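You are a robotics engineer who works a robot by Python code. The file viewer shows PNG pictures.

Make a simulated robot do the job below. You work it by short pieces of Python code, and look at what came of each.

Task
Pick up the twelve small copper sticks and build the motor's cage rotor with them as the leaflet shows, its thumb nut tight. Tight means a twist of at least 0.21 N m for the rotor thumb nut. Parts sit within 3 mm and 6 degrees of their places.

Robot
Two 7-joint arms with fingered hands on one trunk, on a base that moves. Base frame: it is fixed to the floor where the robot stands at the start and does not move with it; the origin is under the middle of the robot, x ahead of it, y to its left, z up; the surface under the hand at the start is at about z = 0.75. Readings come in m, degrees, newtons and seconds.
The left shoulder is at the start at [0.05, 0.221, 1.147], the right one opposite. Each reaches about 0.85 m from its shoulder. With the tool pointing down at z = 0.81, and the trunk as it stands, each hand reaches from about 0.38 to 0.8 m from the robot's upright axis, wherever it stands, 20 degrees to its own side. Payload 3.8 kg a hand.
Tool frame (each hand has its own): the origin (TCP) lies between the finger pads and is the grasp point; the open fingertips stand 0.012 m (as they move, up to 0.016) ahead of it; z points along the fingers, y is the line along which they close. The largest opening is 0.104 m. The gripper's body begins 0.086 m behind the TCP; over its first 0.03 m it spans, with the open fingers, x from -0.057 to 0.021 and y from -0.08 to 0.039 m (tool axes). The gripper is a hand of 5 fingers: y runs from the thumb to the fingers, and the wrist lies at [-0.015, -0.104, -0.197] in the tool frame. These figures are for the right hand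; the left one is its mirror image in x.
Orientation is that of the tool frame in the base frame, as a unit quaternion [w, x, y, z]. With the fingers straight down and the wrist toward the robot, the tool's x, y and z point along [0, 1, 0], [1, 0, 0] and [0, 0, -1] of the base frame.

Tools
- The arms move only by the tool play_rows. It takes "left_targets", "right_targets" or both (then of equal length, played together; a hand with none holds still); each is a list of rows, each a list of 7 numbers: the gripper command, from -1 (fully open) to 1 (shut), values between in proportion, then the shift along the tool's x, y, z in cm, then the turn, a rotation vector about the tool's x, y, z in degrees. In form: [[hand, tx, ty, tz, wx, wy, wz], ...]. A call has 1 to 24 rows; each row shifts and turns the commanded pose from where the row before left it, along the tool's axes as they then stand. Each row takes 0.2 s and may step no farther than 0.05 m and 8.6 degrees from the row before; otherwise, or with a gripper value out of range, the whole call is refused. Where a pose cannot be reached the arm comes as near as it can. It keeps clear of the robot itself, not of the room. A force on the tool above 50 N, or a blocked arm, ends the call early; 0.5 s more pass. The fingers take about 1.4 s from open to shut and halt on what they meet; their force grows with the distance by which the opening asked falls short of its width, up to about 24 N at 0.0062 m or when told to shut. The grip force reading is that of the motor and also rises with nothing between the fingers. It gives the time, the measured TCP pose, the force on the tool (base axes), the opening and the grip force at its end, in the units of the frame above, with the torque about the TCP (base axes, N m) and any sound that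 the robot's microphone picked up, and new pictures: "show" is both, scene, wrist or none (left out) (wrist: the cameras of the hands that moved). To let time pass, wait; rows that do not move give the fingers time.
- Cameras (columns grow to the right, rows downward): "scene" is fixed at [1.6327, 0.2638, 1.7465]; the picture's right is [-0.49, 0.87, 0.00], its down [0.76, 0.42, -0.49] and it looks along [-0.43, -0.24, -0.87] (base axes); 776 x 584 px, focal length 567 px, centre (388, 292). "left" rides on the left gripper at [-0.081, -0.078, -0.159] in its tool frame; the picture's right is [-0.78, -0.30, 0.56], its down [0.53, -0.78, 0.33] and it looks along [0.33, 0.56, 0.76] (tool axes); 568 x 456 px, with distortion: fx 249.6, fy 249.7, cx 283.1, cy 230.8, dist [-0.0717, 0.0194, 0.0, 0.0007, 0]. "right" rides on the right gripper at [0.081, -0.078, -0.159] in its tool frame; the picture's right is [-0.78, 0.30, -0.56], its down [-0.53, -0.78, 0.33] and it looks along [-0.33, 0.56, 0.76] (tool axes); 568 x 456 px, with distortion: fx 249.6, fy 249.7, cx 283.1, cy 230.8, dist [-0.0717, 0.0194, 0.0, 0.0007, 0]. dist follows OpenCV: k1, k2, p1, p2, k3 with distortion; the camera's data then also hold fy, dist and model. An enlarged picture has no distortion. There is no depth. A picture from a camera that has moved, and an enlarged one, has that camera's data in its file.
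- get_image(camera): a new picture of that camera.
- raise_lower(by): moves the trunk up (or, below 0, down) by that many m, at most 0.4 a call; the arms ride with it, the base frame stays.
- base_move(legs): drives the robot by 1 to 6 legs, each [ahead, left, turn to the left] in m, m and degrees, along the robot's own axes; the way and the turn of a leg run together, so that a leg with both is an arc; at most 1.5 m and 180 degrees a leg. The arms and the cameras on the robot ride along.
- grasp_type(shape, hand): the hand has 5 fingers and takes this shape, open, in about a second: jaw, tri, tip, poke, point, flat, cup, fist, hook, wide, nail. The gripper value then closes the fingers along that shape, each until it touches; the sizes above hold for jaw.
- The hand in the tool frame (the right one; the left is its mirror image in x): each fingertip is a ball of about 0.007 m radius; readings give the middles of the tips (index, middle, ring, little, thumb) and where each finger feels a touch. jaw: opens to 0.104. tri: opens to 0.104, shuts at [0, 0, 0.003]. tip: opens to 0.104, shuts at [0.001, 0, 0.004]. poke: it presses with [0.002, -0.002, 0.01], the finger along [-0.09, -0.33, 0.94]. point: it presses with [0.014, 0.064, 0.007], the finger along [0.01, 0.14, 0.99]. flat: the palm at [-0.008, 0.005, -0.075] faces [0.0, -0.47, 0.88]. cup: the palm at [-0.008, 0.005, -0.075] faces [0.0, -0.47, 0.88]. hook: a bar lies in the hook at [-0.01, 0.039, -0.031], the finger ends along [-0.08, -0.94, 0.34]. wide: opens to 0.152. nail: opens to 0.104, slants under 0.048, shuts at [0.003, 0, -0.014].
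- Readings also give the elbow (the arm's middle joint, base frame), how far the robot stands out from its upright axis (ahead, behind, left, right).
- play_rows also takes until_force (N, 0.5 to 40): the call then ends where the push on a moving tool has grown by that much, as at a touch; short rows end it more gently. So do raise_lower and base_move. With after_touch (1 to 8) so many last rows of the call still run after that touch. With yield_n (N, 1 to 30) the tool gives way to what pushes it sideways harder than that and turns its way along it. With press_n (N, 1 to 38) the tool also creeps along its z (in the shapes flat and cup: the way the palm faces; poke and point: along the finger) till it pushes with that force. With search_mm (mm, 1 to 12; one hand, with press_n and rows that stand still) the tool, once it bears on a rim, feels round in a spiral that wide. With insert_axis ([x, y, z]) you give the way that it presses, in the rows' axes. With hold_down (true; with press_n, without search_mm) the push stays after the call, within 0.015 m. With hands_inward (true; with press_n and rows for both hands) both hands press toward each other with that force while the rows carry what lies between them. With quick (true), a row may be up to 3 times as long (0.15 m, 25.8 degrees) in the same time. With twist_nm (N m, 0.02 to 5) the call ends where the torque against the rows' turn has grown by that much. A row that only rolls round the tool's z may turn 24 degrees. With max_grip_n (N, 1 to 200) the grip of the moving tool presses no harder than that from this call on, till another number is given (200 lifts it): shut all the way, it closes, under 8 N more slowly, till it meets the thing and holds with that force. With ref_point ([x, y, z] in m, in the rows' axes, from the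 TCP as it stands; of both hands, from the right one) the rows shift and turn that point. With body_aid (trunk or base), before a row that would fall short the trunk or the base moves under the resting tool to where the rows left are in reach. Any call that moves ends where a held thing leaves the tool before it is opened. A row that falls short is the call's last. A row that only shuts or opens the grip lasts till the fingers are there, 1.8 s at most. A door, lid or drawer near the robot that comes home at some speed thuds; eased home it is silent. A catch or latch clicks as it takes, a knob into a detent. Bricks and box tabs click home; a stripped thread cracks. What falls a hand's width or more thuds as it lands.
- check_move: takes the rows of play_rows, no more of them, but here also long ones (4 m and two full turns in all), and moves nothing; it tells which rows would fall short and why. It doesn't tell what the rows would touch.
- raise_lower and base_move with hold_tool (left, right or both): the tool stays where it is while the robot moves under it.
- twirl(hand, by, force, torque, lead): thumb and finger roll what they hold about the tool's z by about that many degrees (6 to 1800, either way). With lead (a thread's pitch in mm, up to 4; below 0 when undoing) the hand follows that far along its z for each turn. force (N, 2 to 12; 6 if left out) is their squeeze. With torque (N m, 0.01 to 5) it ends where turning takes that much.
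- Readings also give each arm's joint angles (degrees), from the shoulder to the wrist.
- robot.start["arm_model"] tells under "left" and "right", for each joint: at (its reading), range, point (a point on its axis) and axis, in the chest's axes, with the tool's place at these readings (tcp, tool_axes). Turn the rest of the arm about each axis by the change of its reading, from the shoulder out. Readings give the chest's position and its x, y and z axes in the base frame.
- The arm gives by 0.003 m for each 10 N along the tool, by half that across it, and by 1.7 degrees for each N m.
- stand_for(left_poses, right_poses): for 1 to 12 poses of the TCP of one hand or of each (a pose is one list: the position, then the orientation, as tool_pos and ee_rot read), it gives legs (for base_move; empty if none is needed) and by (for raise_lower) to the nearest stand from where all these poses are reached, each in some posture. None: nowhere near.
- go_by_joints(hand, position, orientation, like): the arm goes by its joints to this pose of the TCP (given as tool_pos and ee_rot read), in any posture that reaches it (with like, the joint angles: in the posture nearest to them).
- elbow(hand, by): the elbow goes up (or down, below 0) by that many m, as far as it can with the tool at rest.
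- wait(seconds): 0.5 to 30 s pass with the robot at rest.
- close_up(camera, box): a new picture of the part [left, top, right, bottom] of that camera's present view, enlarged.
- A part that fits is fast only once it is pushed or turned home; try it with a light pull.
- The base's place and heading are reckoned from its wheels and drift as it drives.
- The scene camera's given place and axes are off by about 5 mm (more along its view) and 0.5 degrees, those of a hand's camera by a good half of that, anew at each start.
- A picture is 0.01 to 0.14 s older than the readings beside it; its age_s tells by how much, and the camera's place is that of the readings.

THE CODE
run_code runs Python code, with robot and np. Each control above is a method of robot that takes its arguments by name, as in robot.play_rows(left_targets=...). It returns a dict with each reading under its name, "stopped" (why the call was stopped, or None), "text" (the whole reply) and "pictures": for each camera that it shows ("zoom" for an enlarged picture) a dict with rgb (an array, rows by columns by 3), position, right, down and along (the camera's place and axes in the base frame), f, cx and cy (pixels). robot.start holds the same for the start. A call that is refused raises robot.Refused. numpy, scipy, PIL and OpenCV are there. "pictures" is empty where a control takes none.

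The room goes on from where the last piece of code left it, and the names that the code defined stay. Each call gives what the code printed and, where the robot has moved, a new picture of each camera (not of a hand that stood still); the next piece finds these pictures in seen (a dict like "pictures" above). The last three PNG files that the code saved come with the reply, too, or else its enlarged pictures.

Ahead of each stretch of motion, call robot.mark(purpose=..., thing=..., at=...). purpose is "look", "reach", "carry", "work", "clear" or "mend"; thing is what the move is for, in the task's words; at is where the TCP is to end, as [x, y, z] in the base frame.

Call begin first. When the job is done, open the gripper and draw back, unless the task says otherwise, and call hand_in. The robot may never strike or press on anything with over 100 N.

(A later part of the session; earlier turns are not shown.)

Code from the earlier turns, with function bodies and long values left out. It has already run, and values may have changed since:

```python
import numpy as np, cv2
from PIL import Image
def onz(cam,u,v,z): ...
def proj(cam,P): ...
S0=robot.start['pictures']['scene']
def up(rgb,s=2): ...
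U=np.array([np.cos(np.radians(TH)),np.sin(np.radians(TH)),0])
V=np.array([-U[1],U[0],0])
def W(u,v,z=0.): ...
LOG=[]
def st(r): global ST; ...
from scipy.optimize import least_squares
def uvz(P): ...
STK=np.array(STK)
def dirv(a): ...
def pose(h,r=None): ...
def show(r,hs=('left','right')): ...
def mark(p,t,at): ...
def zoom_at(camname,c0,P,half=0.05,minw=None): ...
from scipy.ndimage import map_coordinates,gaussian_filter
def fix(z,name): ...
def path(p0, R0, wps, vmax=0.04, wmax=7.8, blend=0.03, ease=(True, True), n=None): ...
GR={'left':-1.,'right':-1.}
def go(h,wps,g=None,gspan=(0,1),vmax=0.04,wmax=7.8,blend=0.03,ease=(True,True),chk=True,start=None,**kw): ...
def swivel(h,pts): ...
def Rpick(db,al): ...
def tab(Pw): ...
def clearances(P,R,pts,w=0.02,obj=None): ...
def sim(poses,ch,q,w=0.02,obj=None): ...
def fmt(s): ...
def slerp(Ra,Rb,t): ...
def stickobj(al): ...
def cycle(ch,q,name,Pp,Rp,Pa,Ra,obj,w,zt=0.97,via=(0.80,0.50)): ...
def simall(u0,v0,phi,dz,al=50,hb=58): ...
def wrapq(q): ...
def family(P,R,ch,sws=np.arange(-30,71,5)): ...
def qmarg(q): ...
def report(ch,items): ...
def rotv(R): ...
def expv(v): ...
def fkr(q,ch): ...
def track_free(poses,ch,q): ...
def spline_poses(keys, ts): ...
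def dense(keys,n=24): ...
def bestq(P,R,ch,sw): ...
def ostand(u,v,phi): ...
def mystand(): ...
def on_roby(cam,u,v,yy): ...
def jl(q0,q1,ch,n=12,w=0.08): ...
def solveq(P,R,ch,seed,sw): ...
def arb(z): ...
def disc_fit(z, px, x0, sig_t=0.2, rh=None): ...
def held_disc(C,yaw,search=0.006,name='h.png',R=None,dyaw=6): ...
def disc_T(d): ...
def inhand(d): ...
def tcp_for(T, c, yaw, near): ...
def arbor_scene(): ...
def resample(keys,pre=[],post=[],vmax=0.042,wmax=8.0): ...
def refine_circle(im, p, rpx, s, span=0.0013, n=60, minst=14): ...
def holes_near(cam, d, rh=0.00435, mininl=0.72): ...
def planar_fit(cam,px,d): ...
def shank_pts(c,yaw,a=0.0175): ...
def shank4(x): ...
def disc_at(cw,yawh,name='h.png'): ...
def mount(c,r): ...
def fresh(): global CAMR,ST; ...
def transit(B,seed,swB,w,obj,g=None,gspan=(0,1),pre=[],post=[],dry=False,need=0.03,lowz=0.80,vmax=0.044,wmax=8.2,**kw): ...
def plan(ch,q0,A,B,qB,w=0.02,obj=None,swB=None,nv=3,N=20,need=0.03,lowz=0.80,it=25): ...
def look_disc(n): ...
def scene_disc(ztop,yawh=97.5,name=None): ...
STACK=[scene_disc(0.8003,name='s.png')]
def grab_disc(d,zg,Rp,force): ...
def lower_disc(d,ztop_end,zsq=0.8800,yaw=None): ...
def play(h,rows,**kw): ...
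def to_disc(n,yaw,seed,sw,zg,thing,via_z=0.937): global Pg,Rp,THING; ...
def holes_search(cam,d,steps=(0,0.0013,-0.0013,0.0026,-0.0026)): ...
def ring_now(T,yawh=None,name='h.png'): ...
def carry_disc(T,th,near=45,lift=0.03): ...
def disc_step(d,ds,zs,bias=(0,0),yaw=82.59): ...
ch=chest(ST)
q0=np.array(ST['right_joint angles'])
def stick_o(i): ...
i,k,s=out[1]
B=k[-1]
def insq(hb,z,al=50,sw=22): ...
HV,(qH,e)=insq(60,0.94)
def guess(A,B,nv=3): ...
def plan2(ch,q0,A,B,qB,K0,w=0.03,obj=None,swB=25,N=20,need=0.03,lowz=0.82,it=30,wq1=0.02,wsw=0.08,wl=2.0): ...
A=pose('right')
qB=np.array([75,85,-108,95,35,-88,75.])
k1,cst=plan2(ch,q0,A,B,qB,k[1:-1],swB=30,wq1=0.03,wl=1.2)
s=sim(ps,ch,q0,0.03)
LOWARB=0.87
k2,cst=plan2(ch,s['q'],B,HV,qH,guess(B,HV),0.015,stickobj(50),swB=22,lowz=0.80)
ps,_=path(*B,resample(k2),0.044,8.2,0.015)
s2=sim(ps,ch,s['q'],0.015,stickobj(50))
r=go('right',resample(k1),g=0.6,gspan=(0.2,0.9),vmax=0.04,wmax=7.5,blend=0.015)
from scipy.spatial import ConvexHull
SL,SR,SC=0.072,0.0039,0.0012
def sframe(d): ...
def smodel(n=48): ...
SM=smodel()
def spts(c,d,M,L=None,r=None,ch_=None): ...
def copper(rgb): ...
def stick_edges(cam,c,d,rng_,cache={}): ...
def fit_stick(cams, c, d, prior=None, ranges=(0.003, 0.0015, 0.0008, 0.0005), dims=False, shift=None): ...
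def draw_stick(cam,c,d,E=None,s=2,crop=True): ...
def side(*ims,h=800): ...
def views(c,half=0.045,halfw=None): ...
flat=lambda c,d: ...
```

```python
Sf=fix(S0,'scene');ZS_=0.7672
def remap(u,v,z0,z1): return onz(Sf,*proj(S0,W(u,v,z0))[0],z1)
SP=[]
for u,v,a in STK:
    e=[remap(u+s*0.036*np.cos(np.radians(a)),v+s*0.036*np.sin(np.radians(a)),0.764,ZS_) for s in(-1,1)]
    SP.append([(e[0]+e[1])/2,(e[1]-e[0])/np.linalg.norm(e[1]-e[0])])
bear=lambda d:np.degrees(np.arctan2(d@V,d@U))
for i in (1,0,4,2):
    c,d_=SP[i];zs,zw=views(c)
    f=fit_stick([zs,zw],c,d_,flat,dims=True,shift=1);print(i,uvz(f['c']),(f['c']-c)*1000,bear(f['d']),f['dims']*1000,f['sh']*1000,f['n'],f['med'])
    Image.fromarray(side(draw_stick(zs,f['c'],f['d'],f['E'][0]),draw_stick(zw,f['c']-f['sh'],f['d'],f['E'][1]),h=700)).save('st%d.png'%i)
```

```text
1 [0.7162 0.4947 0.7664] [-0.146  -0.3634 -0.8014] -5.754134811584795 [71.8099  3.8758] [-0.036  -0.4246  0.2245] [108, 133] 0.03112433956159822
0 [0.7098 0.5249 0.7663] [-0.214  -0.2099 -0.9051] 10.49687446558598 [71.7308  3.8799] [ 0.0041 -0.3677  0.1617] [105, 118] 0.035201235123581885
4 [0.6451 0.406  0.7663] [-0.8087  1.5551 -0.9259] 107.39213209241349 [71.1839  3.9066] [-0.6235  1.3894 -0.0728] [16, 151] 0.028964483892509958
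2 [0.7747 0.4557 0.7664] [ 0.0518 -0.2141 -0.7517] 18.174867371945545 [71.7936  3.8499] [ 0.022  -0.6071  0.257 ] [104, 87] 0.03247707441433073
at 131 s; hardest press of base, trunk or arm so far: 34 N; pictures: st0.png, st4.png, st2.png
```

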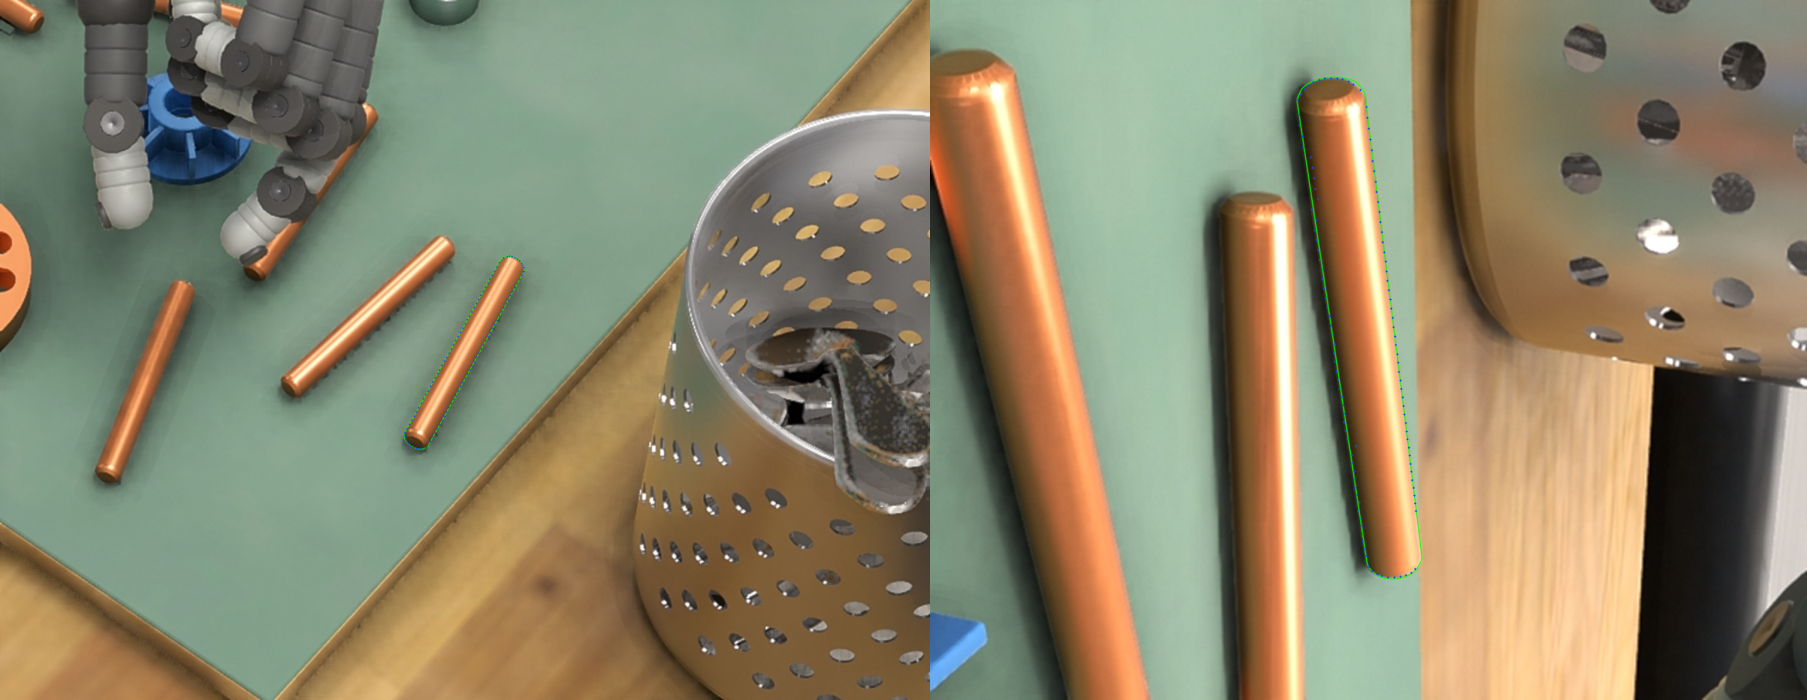

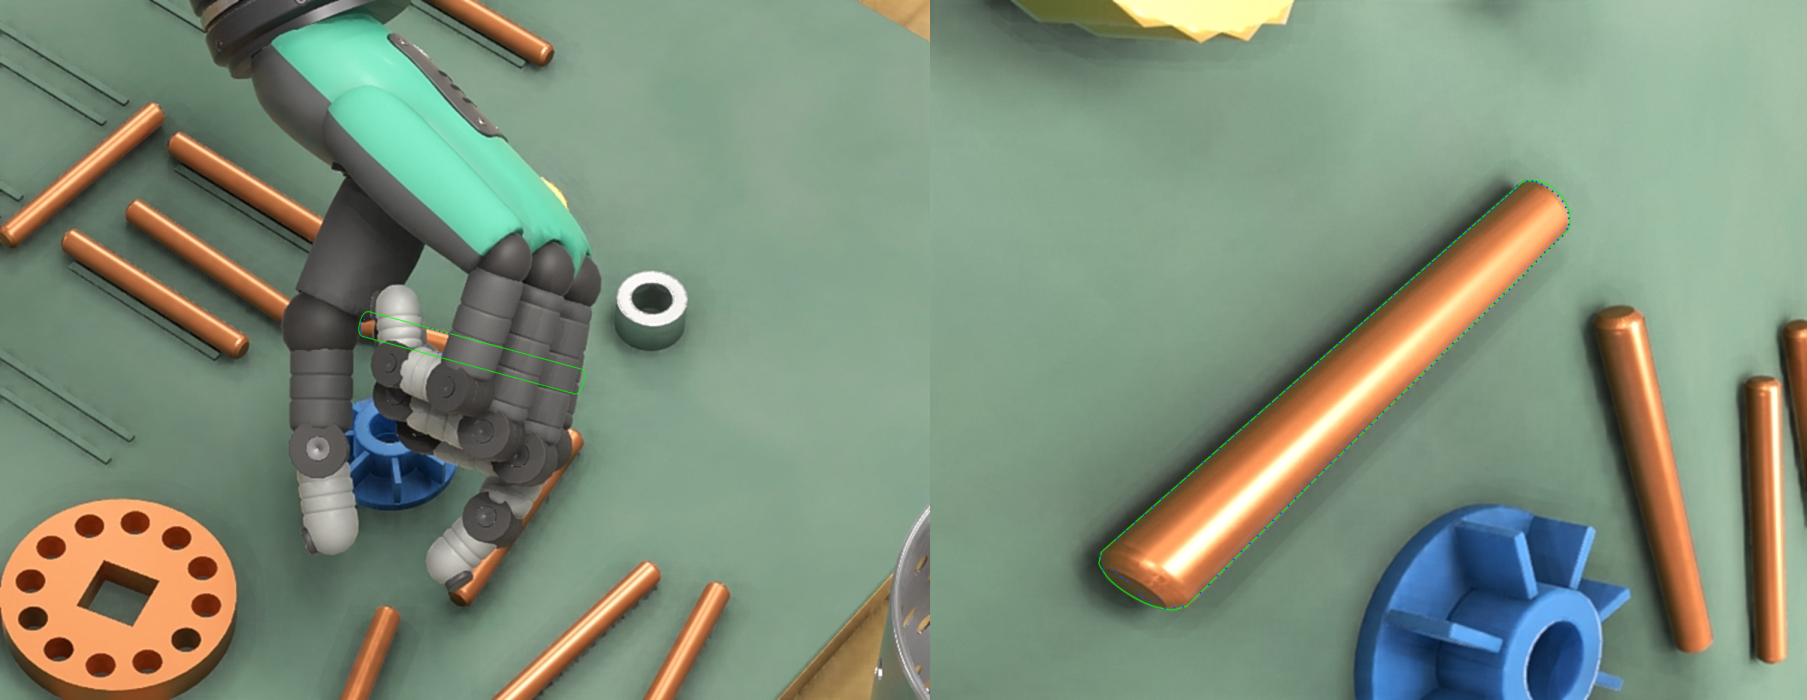

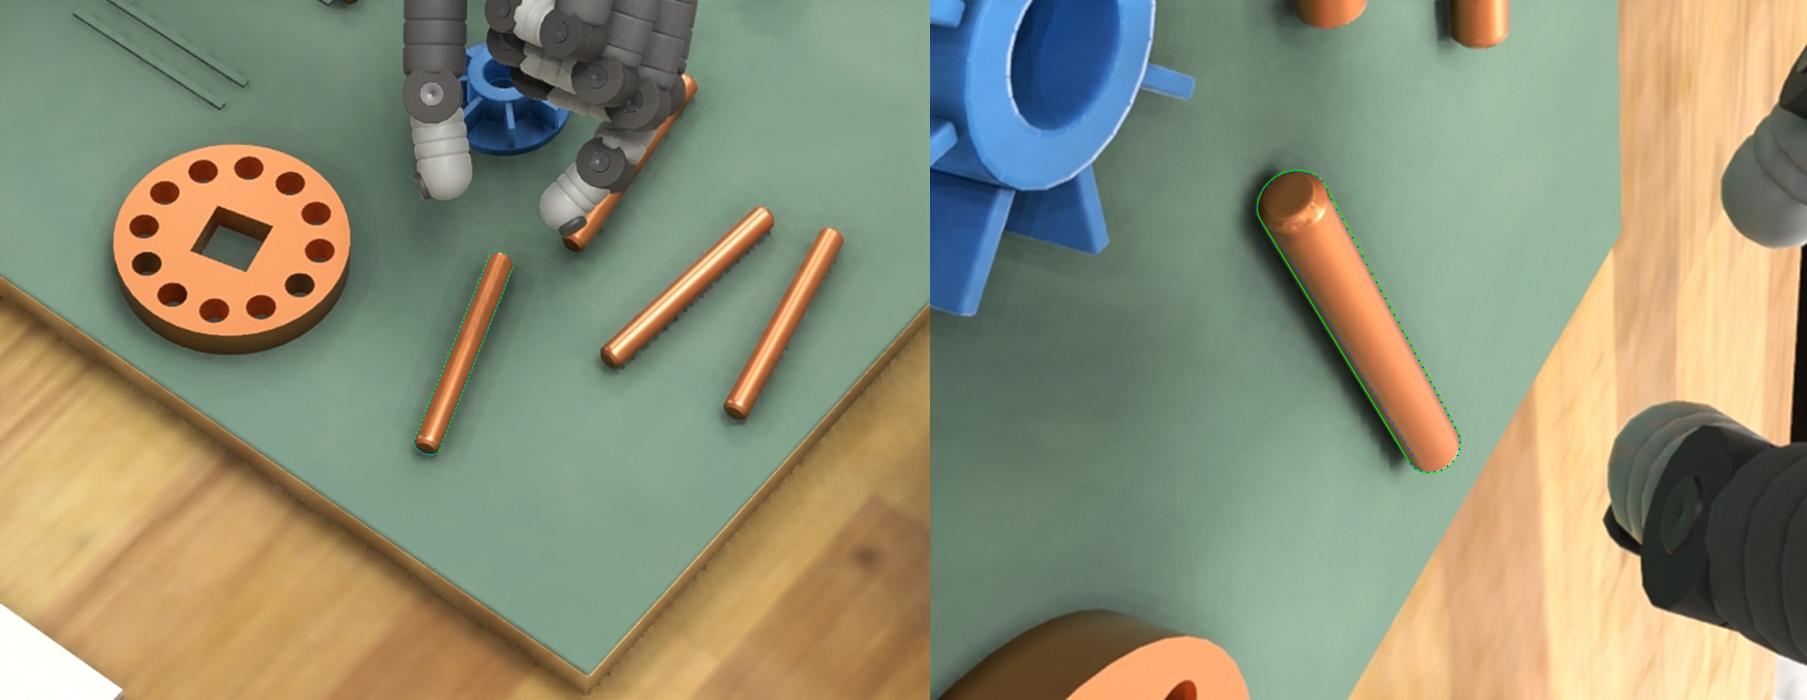

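```python
SR=0.0039;SC=0.0013;ZMAT=0.7624;PIN=np.array([0.0006,-0.001,0.0036]);AL=50;GOFF=0.026
def pick_pose(c,d,al=None,dz=0.0,goff=None):
    R=Rpick(bear(d),al or AL);pin=c-d*(goff or GOFF);pin=np.array([pin[0],pin[1],ZMAT+0.007+dz]);return pin-R@PIN,R
c,d_=f['c']-f['sh'],f['d']
mark('reach','copper stick 1',pick_pose(c,d_)[0])
r=go('right',[pick_pose(c,d_,dz=0.02),pick_pose(c,d_,dz=0.0045)],vmax=0.02,blend=0.005);show(r,['right'])
def tips_now():
    p,R=pose('right');return p+np.array(ST['right_fingertips'])[[0,4]]@R.T
zs,zw=views(c);Image.fromarray(side(zs['rgb'],zw['rgb'],h=600)).save('a.png')
f=fit_stick([zw],c,d_,lambda c_,dd:np.array([dd[2]/0.001,(c_[2]-0.7664)/0.0007]),ranges=(0.002,0.001,0.0005));t=tips_now();nn=np.cross([0,0,1],f['d'])
print((f['c']-c)*1000,'tips along',(t-f['c'])@f['d']*1000,'across',(t-f['c'])@nn*1000,'up',(t-f['c'])[:,2]*1000)
```

```text
track [ 2.0133  2.3266 -0.7664] [-0.1943 -0.3305  0.2092]
t 132.1 stopped None ["right joints allow a turn about the tool's z of: [80.0, -130.0]", 'hardest press of base, trunk or arm so far: 34 N', 'stops so far: 2']
  right uvz [0.7484 0.4507 0.7772] F [-0.1, -0.5, 1.2] T [-0.01, 0.02, 0.02] open 0.0208 gf 0.1 q [24.3, 80.9, -58.5, 89.4, 30.3, -89.6, 73.2] el [0.8967 0.2805 1.1255]
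[-2.6096  0.3498  0.1928] tips along [-21.3005 -22.0072] across [ 18.3552 -17.0379] up [7.4718 8.7328]
at 132 s; hardest press of base, trunk or arm so far: 34 N; pictures: scene, right, a.png
```

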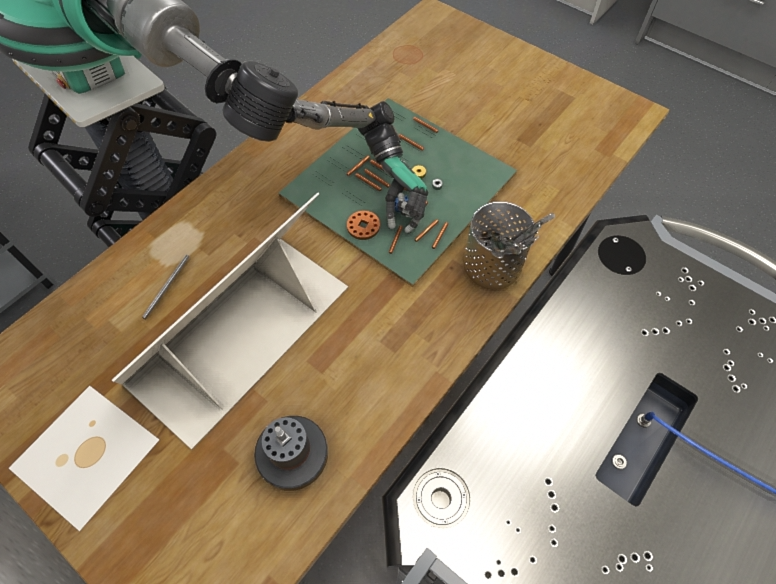

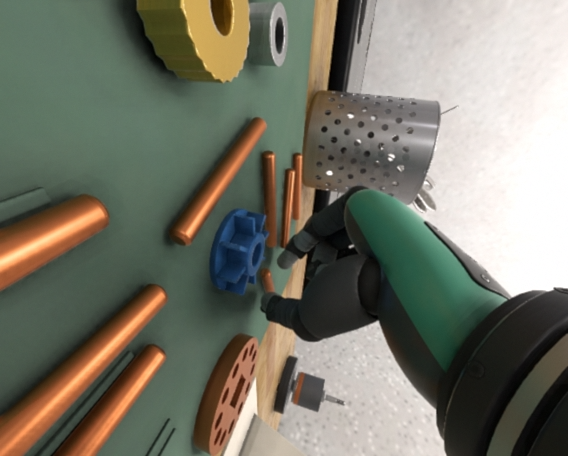

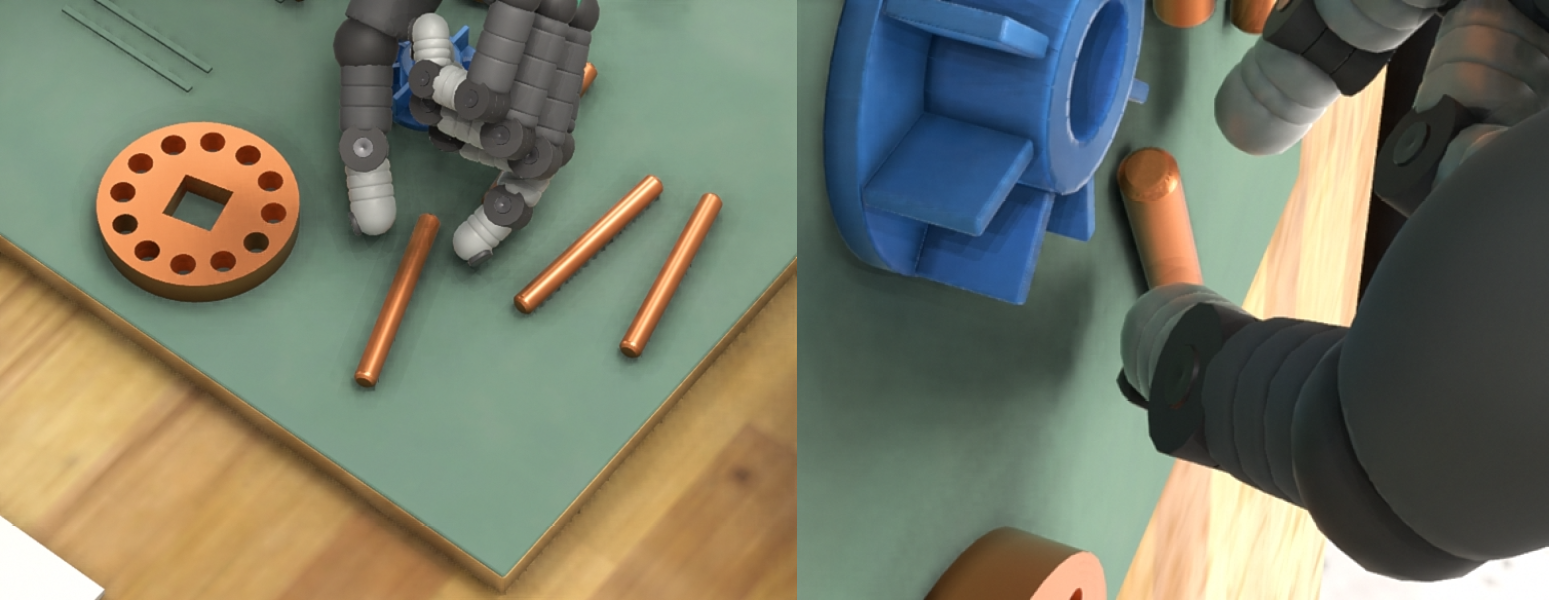

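```python
p,R=pose('right');d_=f['d']
r=go('right',[(p-d_*0.0015-nn*0.0006+[0,0,-0.003],R),(p-d_*0.0015-nn*0.0006+[0,0,-0.008],R)],vmax=0.002,blend=0.0005,until_force=2.0);show(r,['right']);print(tips_now()[:,2])
r=play('right',[[1,0,0,0,0,0,0]],max_grip_n=7);show(r,['right']);print(r['right_fingertips'])
zs,zw=views(c);Image.fromarray(side(zs['rgb'],zw['rgb'],h=600)).save('a.png')
```

```text
track [0. 0. 0.] [0. 0. 0.]
t 133.7 stopped stopped in row 5 (right hand): the force on the tool changed by as much as was asked; the commanded pose now lies on the row's line, as far along as the tool got ["right joints allow a turn about the tool's z of: [80.0, -130.0]", 'hardest press of base, trunk or arm so far: 34 N', 'stops so far: 2', "stopped in row 5 (right hand): the force on the tool changed by as much as was asked; the commanded pose now lies on the row's line, as far along as the tool got"]
  right uvz [0.7478 0.4487 0.7724] F [-0.2, 0.3, 0.0] T [-0.02, -0.01, 0.0] open 0.0207 gf 0.1 q [24.3, 80.0, -58.5, 88.6, 29.9, -89.5, 73.3] el [0.8935 0.2748 1.125 ]
    right_touch [None, None, None, None, [0.0039, -0.0227, 0.012]]
[0.769  0.7703]
  track [-0.4845  0.247   0.5782] [0.0988 0.     0.0198]
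t 134.8 stopped None ["right joints allow a turn about the tool's z of: [80.0, -130.0]", 'hardest press of base, trunk or arm so far: 34 N', 'stops so far: 2']
  right uvz [0.7473 0.449  0.7729] F [0.1, 0.1, 2.7] T [0.02, -0.05, -0.02] open 0.0002 gf 7.9 q [24.3, 80.0, -58.5, 88.6, 29.8, -89.6, 73.3] el [0.8935 0.2748 1.125 ]
    right_mean force [-0.09, 0.16, 0.87]
    right_touch [[0.0034, 0.0064, 0.0081], None, None, None, [0.002, -0.0029, 0.0051]]
[[0.0014, 0.0081, 0.0047], [-0.0098, -0.0041, -0.0472], [-0.0255, -0.0064, -0.0546], [-0.0357, -0.0077, -0.0631], [-0.0003, -0.0078, 0.0031]]
at 135 s; hardest press of base, trunk or arm so far: 34 N; pictures: scene, right, a.png
```

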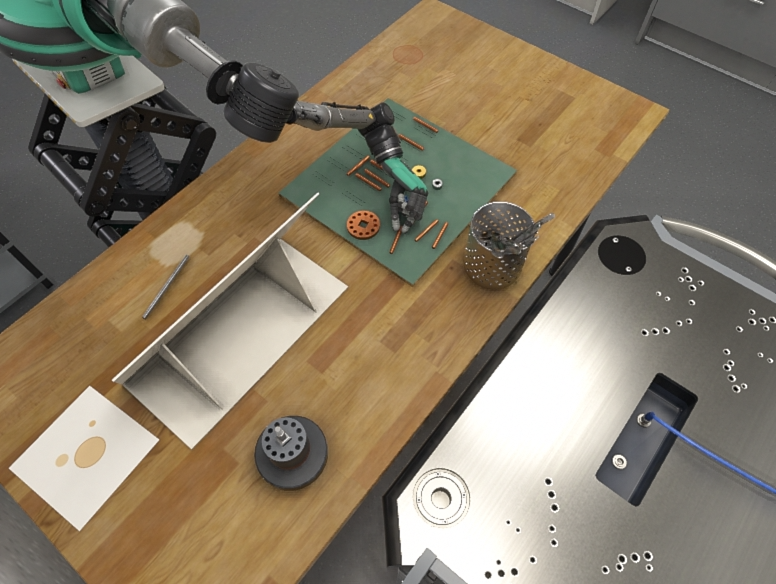

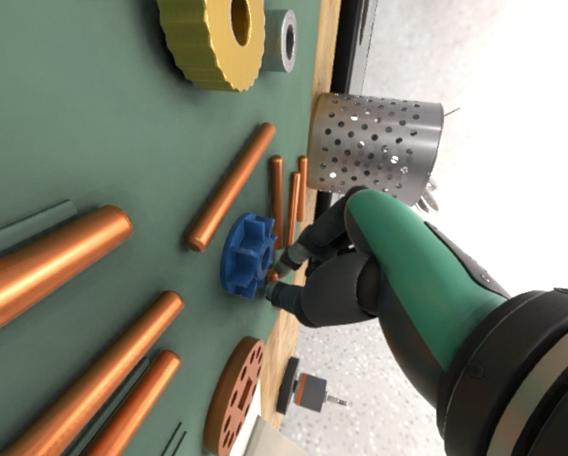

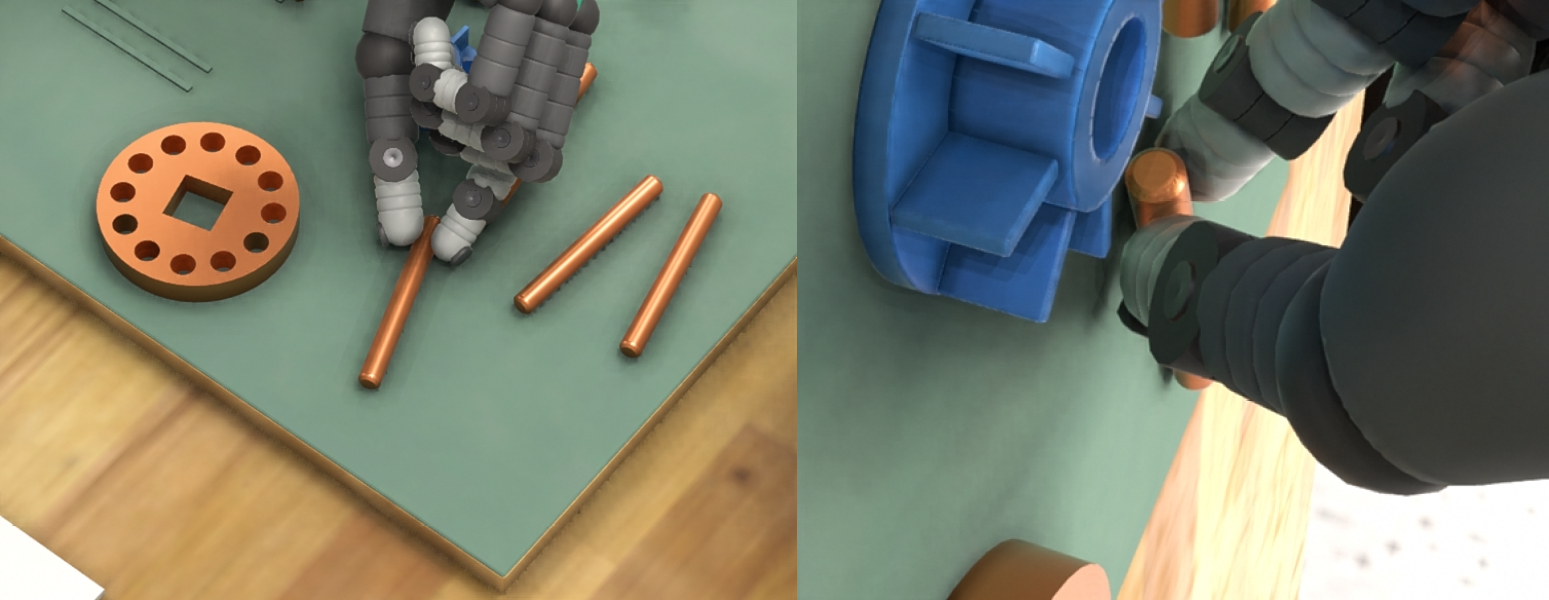

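```python
mark('carry','copper stick 1',arb(0.895))
p0,R0_=pose('right');Tc=R0_.T@(c-p0);Td=R0_.T@d_
r=go('right',[(p0+[0,0,0.03],R0_)],vmax=0.01);show(r,['right']);print(r['right_fingertips'])
p,R=pose('right');c1=p+R@Tc;zs,zw=views(c1,0.045,0.035)
f=fit_stick([zs,zw],c1,R@Td,None,shift=1)
def stick_inhand(f):
    p,R=pose('right');cc=R.T@(f['c']-f['sh']-p);dd_=R.T@f['d'];return cc,dd_
def say_stick(f):
    cc,dd_=stick_inhand(f);print('stick n',f['n'],'med %.3f'%f['med'],'sh',f['sh']*1000,'| top end in tool',(cc-dd_*SL/2)*1000,'alpha %.1f skew %.1f'%(np.degrees(np.arctan2(dd_[2],-dd_[0])),np.degrees(np.arcsin(dd_[1]))))
say_stick(f)
Image.fromarray(side(draw_stick(zs,f['c'],f['d'],f['E'][0]),draw_stick(zw,f['c']-f['sh'],f['d'],f['E'][1]),h=700)).save('a.png')
```

```text
track [-0.5208  0.0744  1.5081] [0.0475 0.17   0.0994]
t 136.3 stopped None ["right joints allow a turn about the tool's z of: [40.0, -140.0]", 'hardest press of base, trunk or arm so far: 34 N', 'stops so far: 2']
  right uvz [0.7473 0.4489 0.8039] F [-0.2, 0.5, 0.0] T [-0.03, 0.0, 0.0] open 0.0008 gf 6.9 q [24.6, 84.6, -57.2, 93.5, 32.3, -91.2, 72.6] el [0.9048 0.2849 1.1431]
[[0.0019, 0.0055, 0.0024], [-0.0086, -0.0019, -0.0585], [-0.0247, -0.0053, -0.064], [-0.0368, -0.0041, -0.0698], [-0.0013, -0.003, 0.0022]]
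stick n [0, 19] med 0.186 sh [-0.0071 -0.0024  0.0016] | top end in tool [ 20.9595 -15.356  -31.0723] alpha 51.0 skew -9.4
at 136 s; hardest press of base, trunk or arm so far: 34 N; pictures: scene, right, a.png
```

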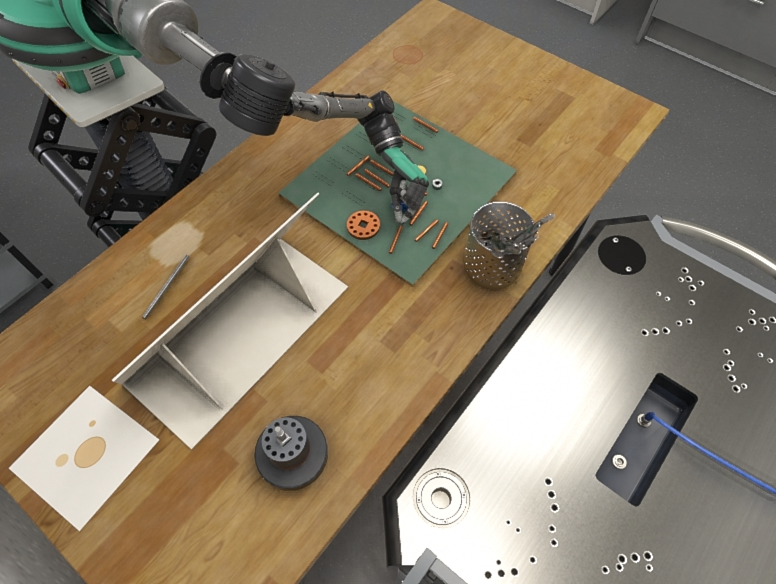

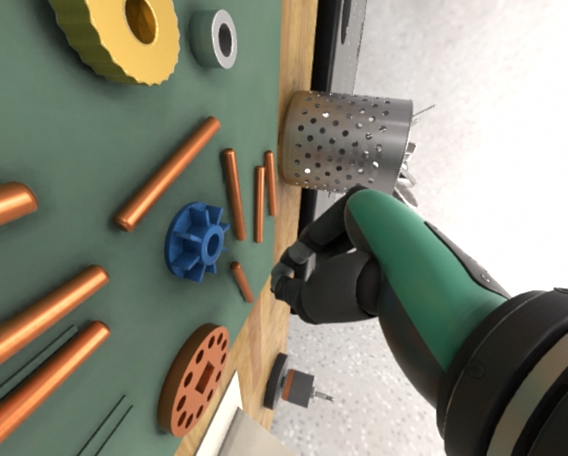

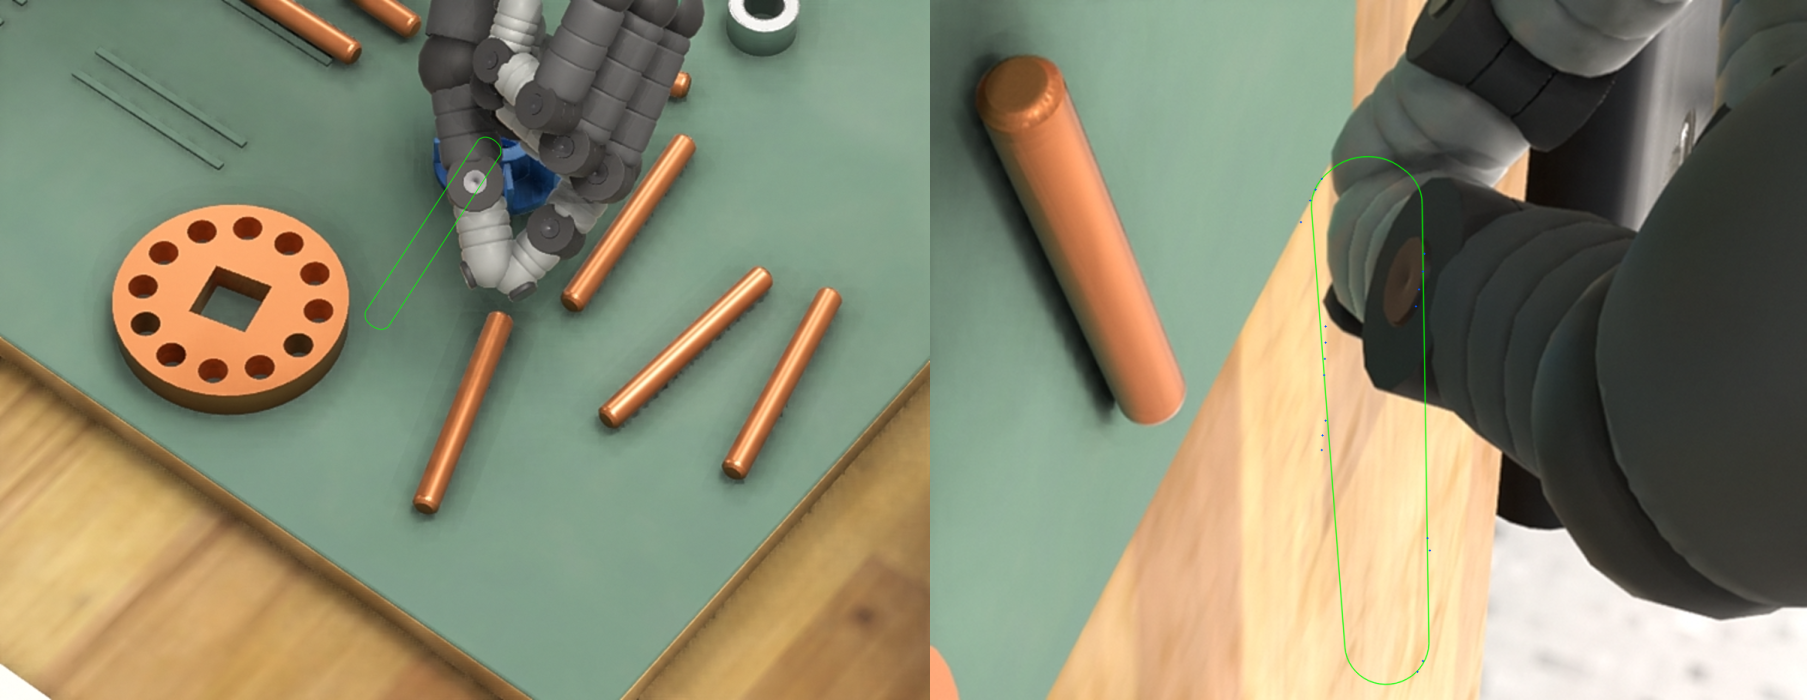

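```python
import inspect
fresh()
sc=robot.get_image(camera='scene')['pictures']['scene']
zs,zw=views(SP[2][0],0.07)
from PIL import Image
Image.fromarray(sc['rgb']).save('a.png');Image.fromarray(CAMR['rgb']).save('b.png')
zz=zoom_at('scene',fix(S0,'scene'),W(0.64,0.40,0.765),0.24);Image.fromarray(zz['rgb']).save('c.png')
```

```text
at 136 s; hardest press of base, trunk or arm so far: 34 N; pictures: a.png, b.png, c.png
```

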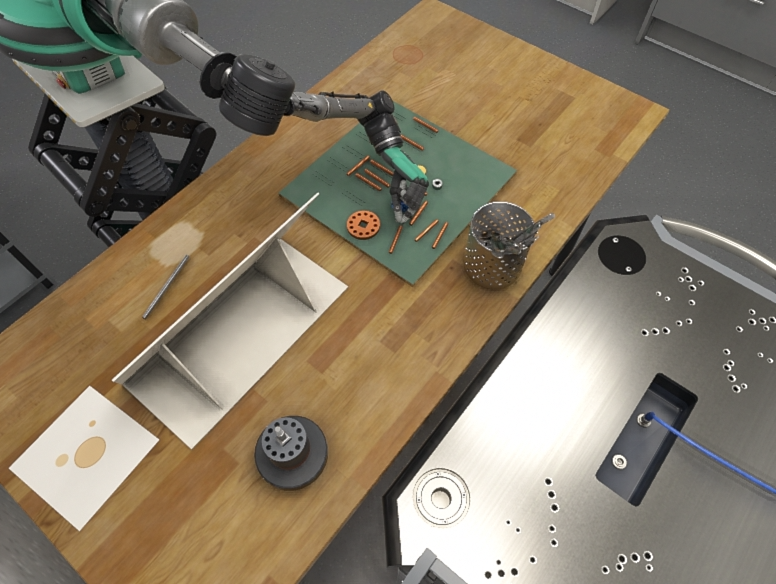

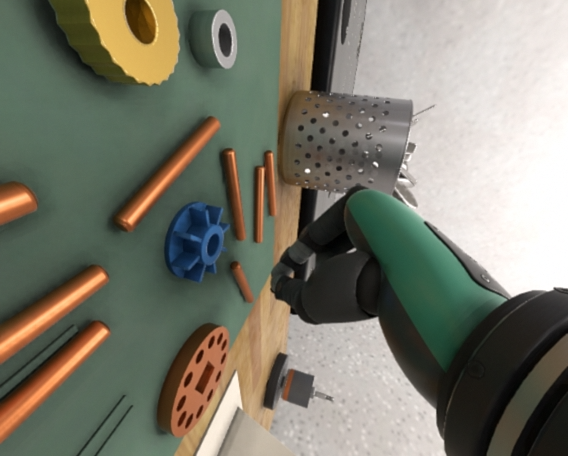

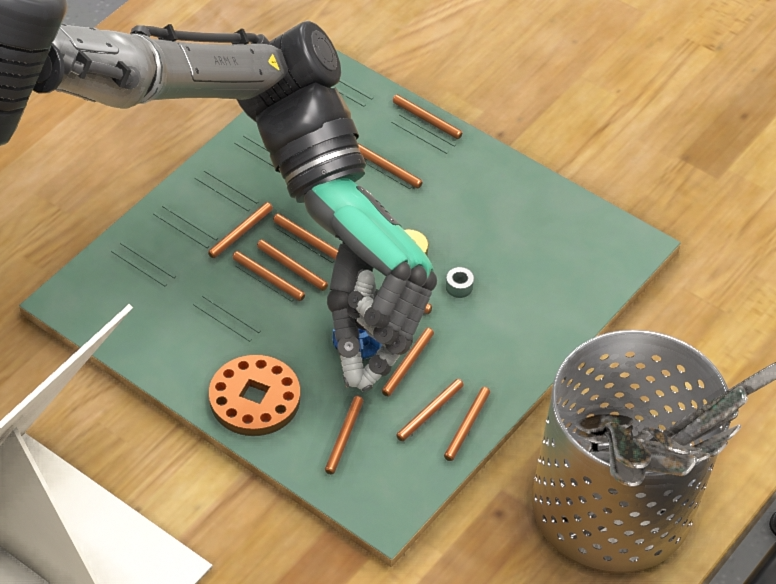

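```python
for r in LOG[-7:]:
    p,R=pose('right',r)
    print(r['clock'],r['stopped'],uvz(p),'F',r['right_force'],'op',r['right_opening'],'gf',r['right_gripper_force'])
    T=np.array(r['right_fingertips'])[[0,4]];print('   tips',T.tolist(),[uvz(x) for x in p+T@R.T])
    for k in r:
        if 'touch' in k: print('   ',k,r[k])
print('stick',uvz(SP[2][0]),bear(SP[2][1]))
T=tips_now();c=T.mean(0)
zs=zoom_at('scene',fix(S0,'scene'),c,0.04);zw=zoom_at('right',fix(CAMR,'right'),c,0.025)
Image.fromarray(zs['rgb']).save('a.png');Image.fromarray(zw['rgb']).save('b.png')
```

```text
126.0 None [1.24   0.5791 0.9514] F [0.4, 0.0, -0.2] op 0.0676 gf 0.0
   tips [[0.0089, 0.0408, 0.0044], [0.0003, -0.0417, 0.0028]] [array([1.252 , 0.6191, 0.9471]), array([1.2198, 0.5427, 0.9481])]
126.9 None [1.2398 0.579  0.9511] F [-0.5, 0.3, -0.4] op 0.0907 gf 0.0
   tips [[0.0013, 0.0579, 0.0018], [0.0006, -0.0583, 0.0014]] [array([1.2666, 0.6303, 0.9499]), array([1.2113, 0.5281, 0.949 ])]
130.9 None [0.7492 0.4515 0.8191] F [0.5, 0.4, 0.1] op 0.0207 gf 0.1
   tips [[0.0007, 0.0162, 0.0042], [0.0003, -0.0192, 0.003]] [array([0.7467, 0.4678, 0.8159]), array([0.7572, 0.434 , 0.8169])]
132.1 None [0.748  0.4496 0.7777] F [-0.1, -0.5, 1.2] op 0.0208 gf 0.1
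   tips [[0.0007, 0.0162, 0.0042], [0.0003, -0.0192, 0.003]] [array([0.7456, 0.4659, 0.7744]), array([0.756 , 0.432 , 0.7757])]
133.7 stopped in row 5 (right hand): the force on the tool changed by as much as was asked; the commanded pose now lies on the row's line, as far along as the tool got [0.7465 0.4488 0.7736] F [-0.2, 0.3, 0.0] op 0.0207 gf 0.1
   tips [[0.0007, 0.0162, 0.0042], [0.0003, -0.0192, 0.003]] [array([0.744 , 0.4651, 0.7703]), array([0.7545, 0.4313, 0.7716])]
    right_touch [None, None, None, None, [0.0039, -0.0227, 0.012]]
134.8 None [0.7472 0.4481 0.7726] F [0.1, 0.1, 2.7] op 0.0002 gf 7.9
   tips [[0.0014, 0.0081, 0.0047], [-0.0003, -0.0078, 0.0031]] [array([0.7473, 0.4566, 0.7685]), array([0.7521, 0.4415, 0.7709])]
    right_touch [[0.0034, 0.0064, 0.0081], None, None, None, [0.002, -0.0029, 0.0051]]
136.3 None [0.746  0.4481 0.8039] F [-0.2, 0.5, 0.0] op 0.0008 gf 6.9
   tips [[0.0019, 0.0055, 0.0024], [-0.0013, -0.003, 0.0022]] [array([0.7449, 0.4535, 0.8009]), array([0.7494, 0.446 , 0.8035])]
stick [0.7747 0.4559 0.7672] 18.132266743569147
at 136 s; hardest press of base, trunk or arm so far: 34 N; pictures: a.png, b.png
```

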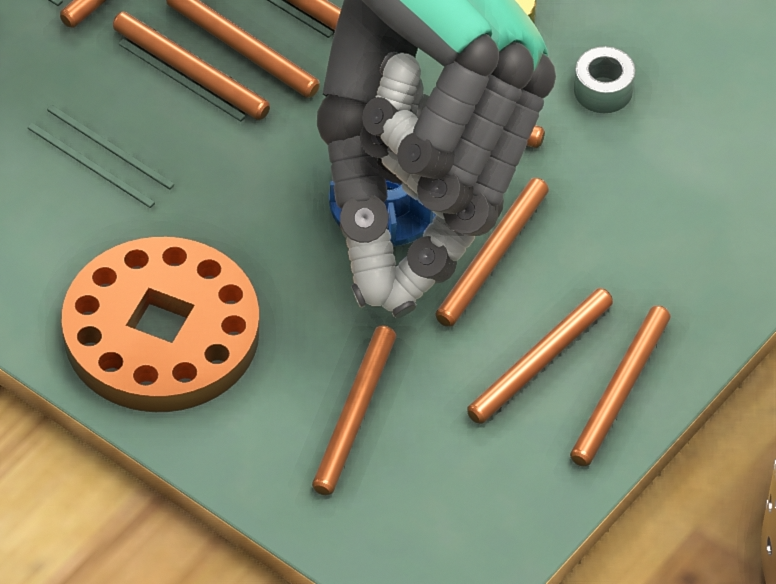

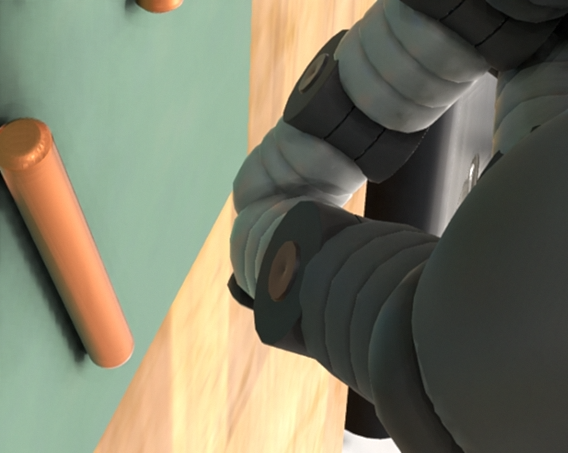

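```python
mark('mend','copper stick 1: grip anew with the nails',pose('right')[0])
r=st(robot.grasp_type(shape='nail',hand='right'));GR['right']=-1
print(r['right_fingertips'],r['right_opening'])
play('right',[[0.654,0,0,0,0,0,0]])
show(ST,('right',));print(ST['right_fingertips'])
T=tips_now();c=T.mean(0)
zs=zoom_at('scene',fix(S0,'scene'),c,0.04);zw=zoom_at('right',fix(CAMR,'right'),c,0.03)
Image.fromarray(zs['rgb']).save('a.png');Image.fromarray(zw['rgb']).save('b.png')
```

```text
[[-0.0003, 0.0558, 0.0026], [-0.0081, -0.0032, -0.0477], [-0.0254, -0.0075, -0.0585], [-0.0357, -0.0078, -0.0643], [-0.0003, -0.0559, 0.0026]] 0.0915
  track [-0.5459 -0.0921  1.2417] [0.0151 0.1372 0.0863]
t 139.6 stopped None ["right joints allow a turn about the tool's z of: [40.0, -140.0]", 'hardest press of base, trunk or arm so far: 34 N', 'stops so far: 2']
  right uvz [0.7472 0.4487 0.8036] F [0.7, -0.8, -0.4] T [0.0, 0.01, -0.01] open 0.0177 gf 0.1 q [24.6, 84.6, -57.2, 93.4, 32.3, -91.2, 72.5] el [0.9048 0.2849 1.1431]
    right_mean force [0.22, 0.03, 0.18]
[[0.0032, 0.0152, -0.014], [-0.0081, -0.0032, -0.0477], [-0.0253, -0.0071, -0.0561], [-0.0363, -0.008, -0.062], [0.002, -0.0169, -0.0148]]
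at 140 s; hardest press of base, trunk or arm so far: 34 N; pictures: scene, right, a.png, b.png
```

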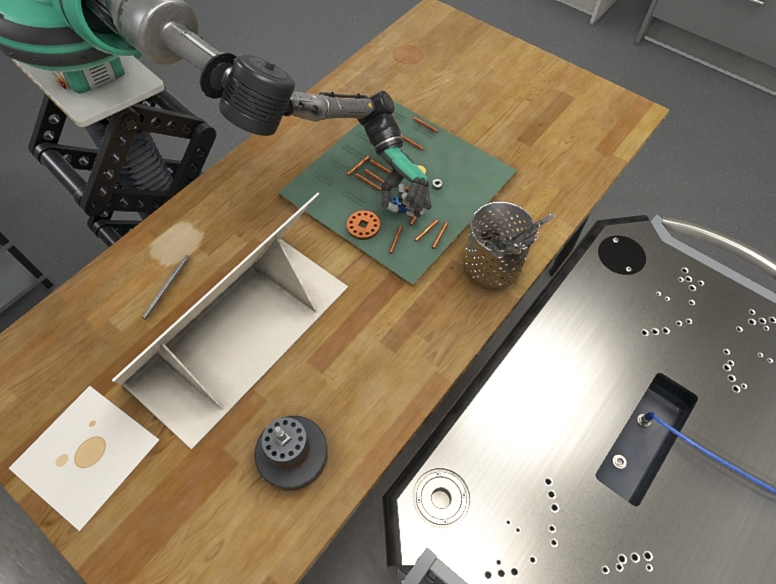

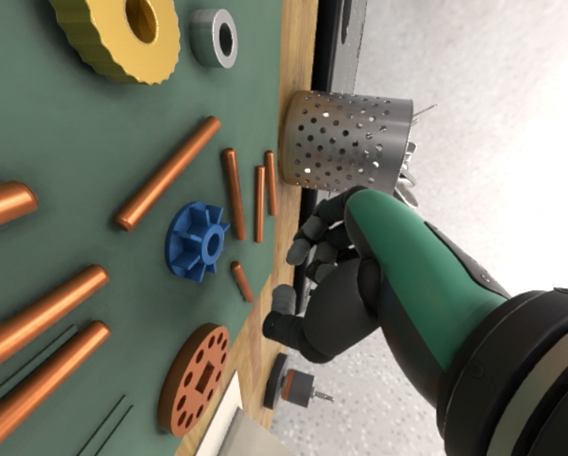

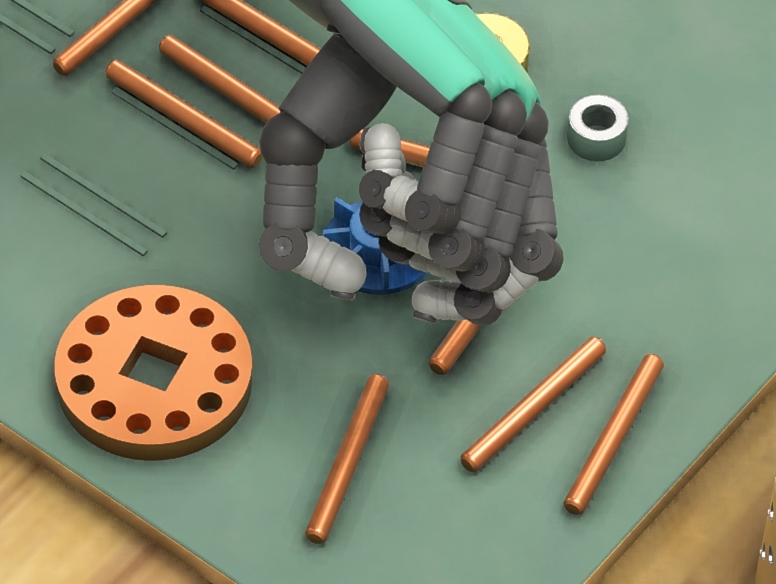

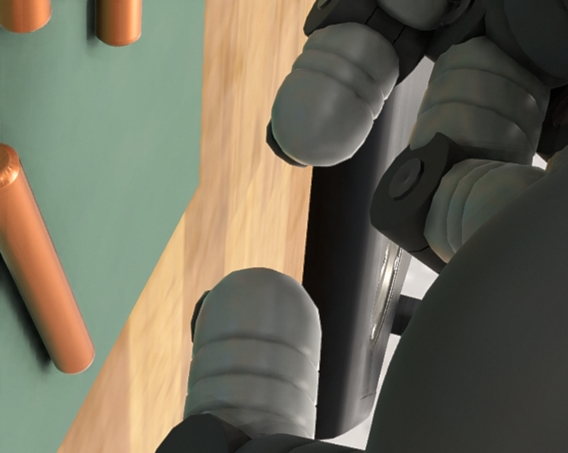

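```python
zs=fix(zoom_at('scene',fix(S0,'scene'),c,0.06),'scene');zw=fix(zoom_at('right',fix(CAMR,'right'),c,0.06),'right')
ZS,ZW=zs,zw
def dots(cam,P,s=2):
    img=up(cam['rgb'],s).copy()
    for q in proj(cam,np.array(P)): cv2.circle(img,(int((q[0]+.5)*s),int((q[1]+.5)*s)),3,(255,0,0),-1)
    return img
p,R=pose('right');TT=p+np.array(ST['right_fingertips'])@R.T
Image.fromarray(dots(zs,TT)).save('a.png');Image.fromarray(dots(zw,TT)).save('b.png')
```

```text
at 140 s; hardest press of base, trunk or arm so far: 34 N; pictures: a.png, b.png
```

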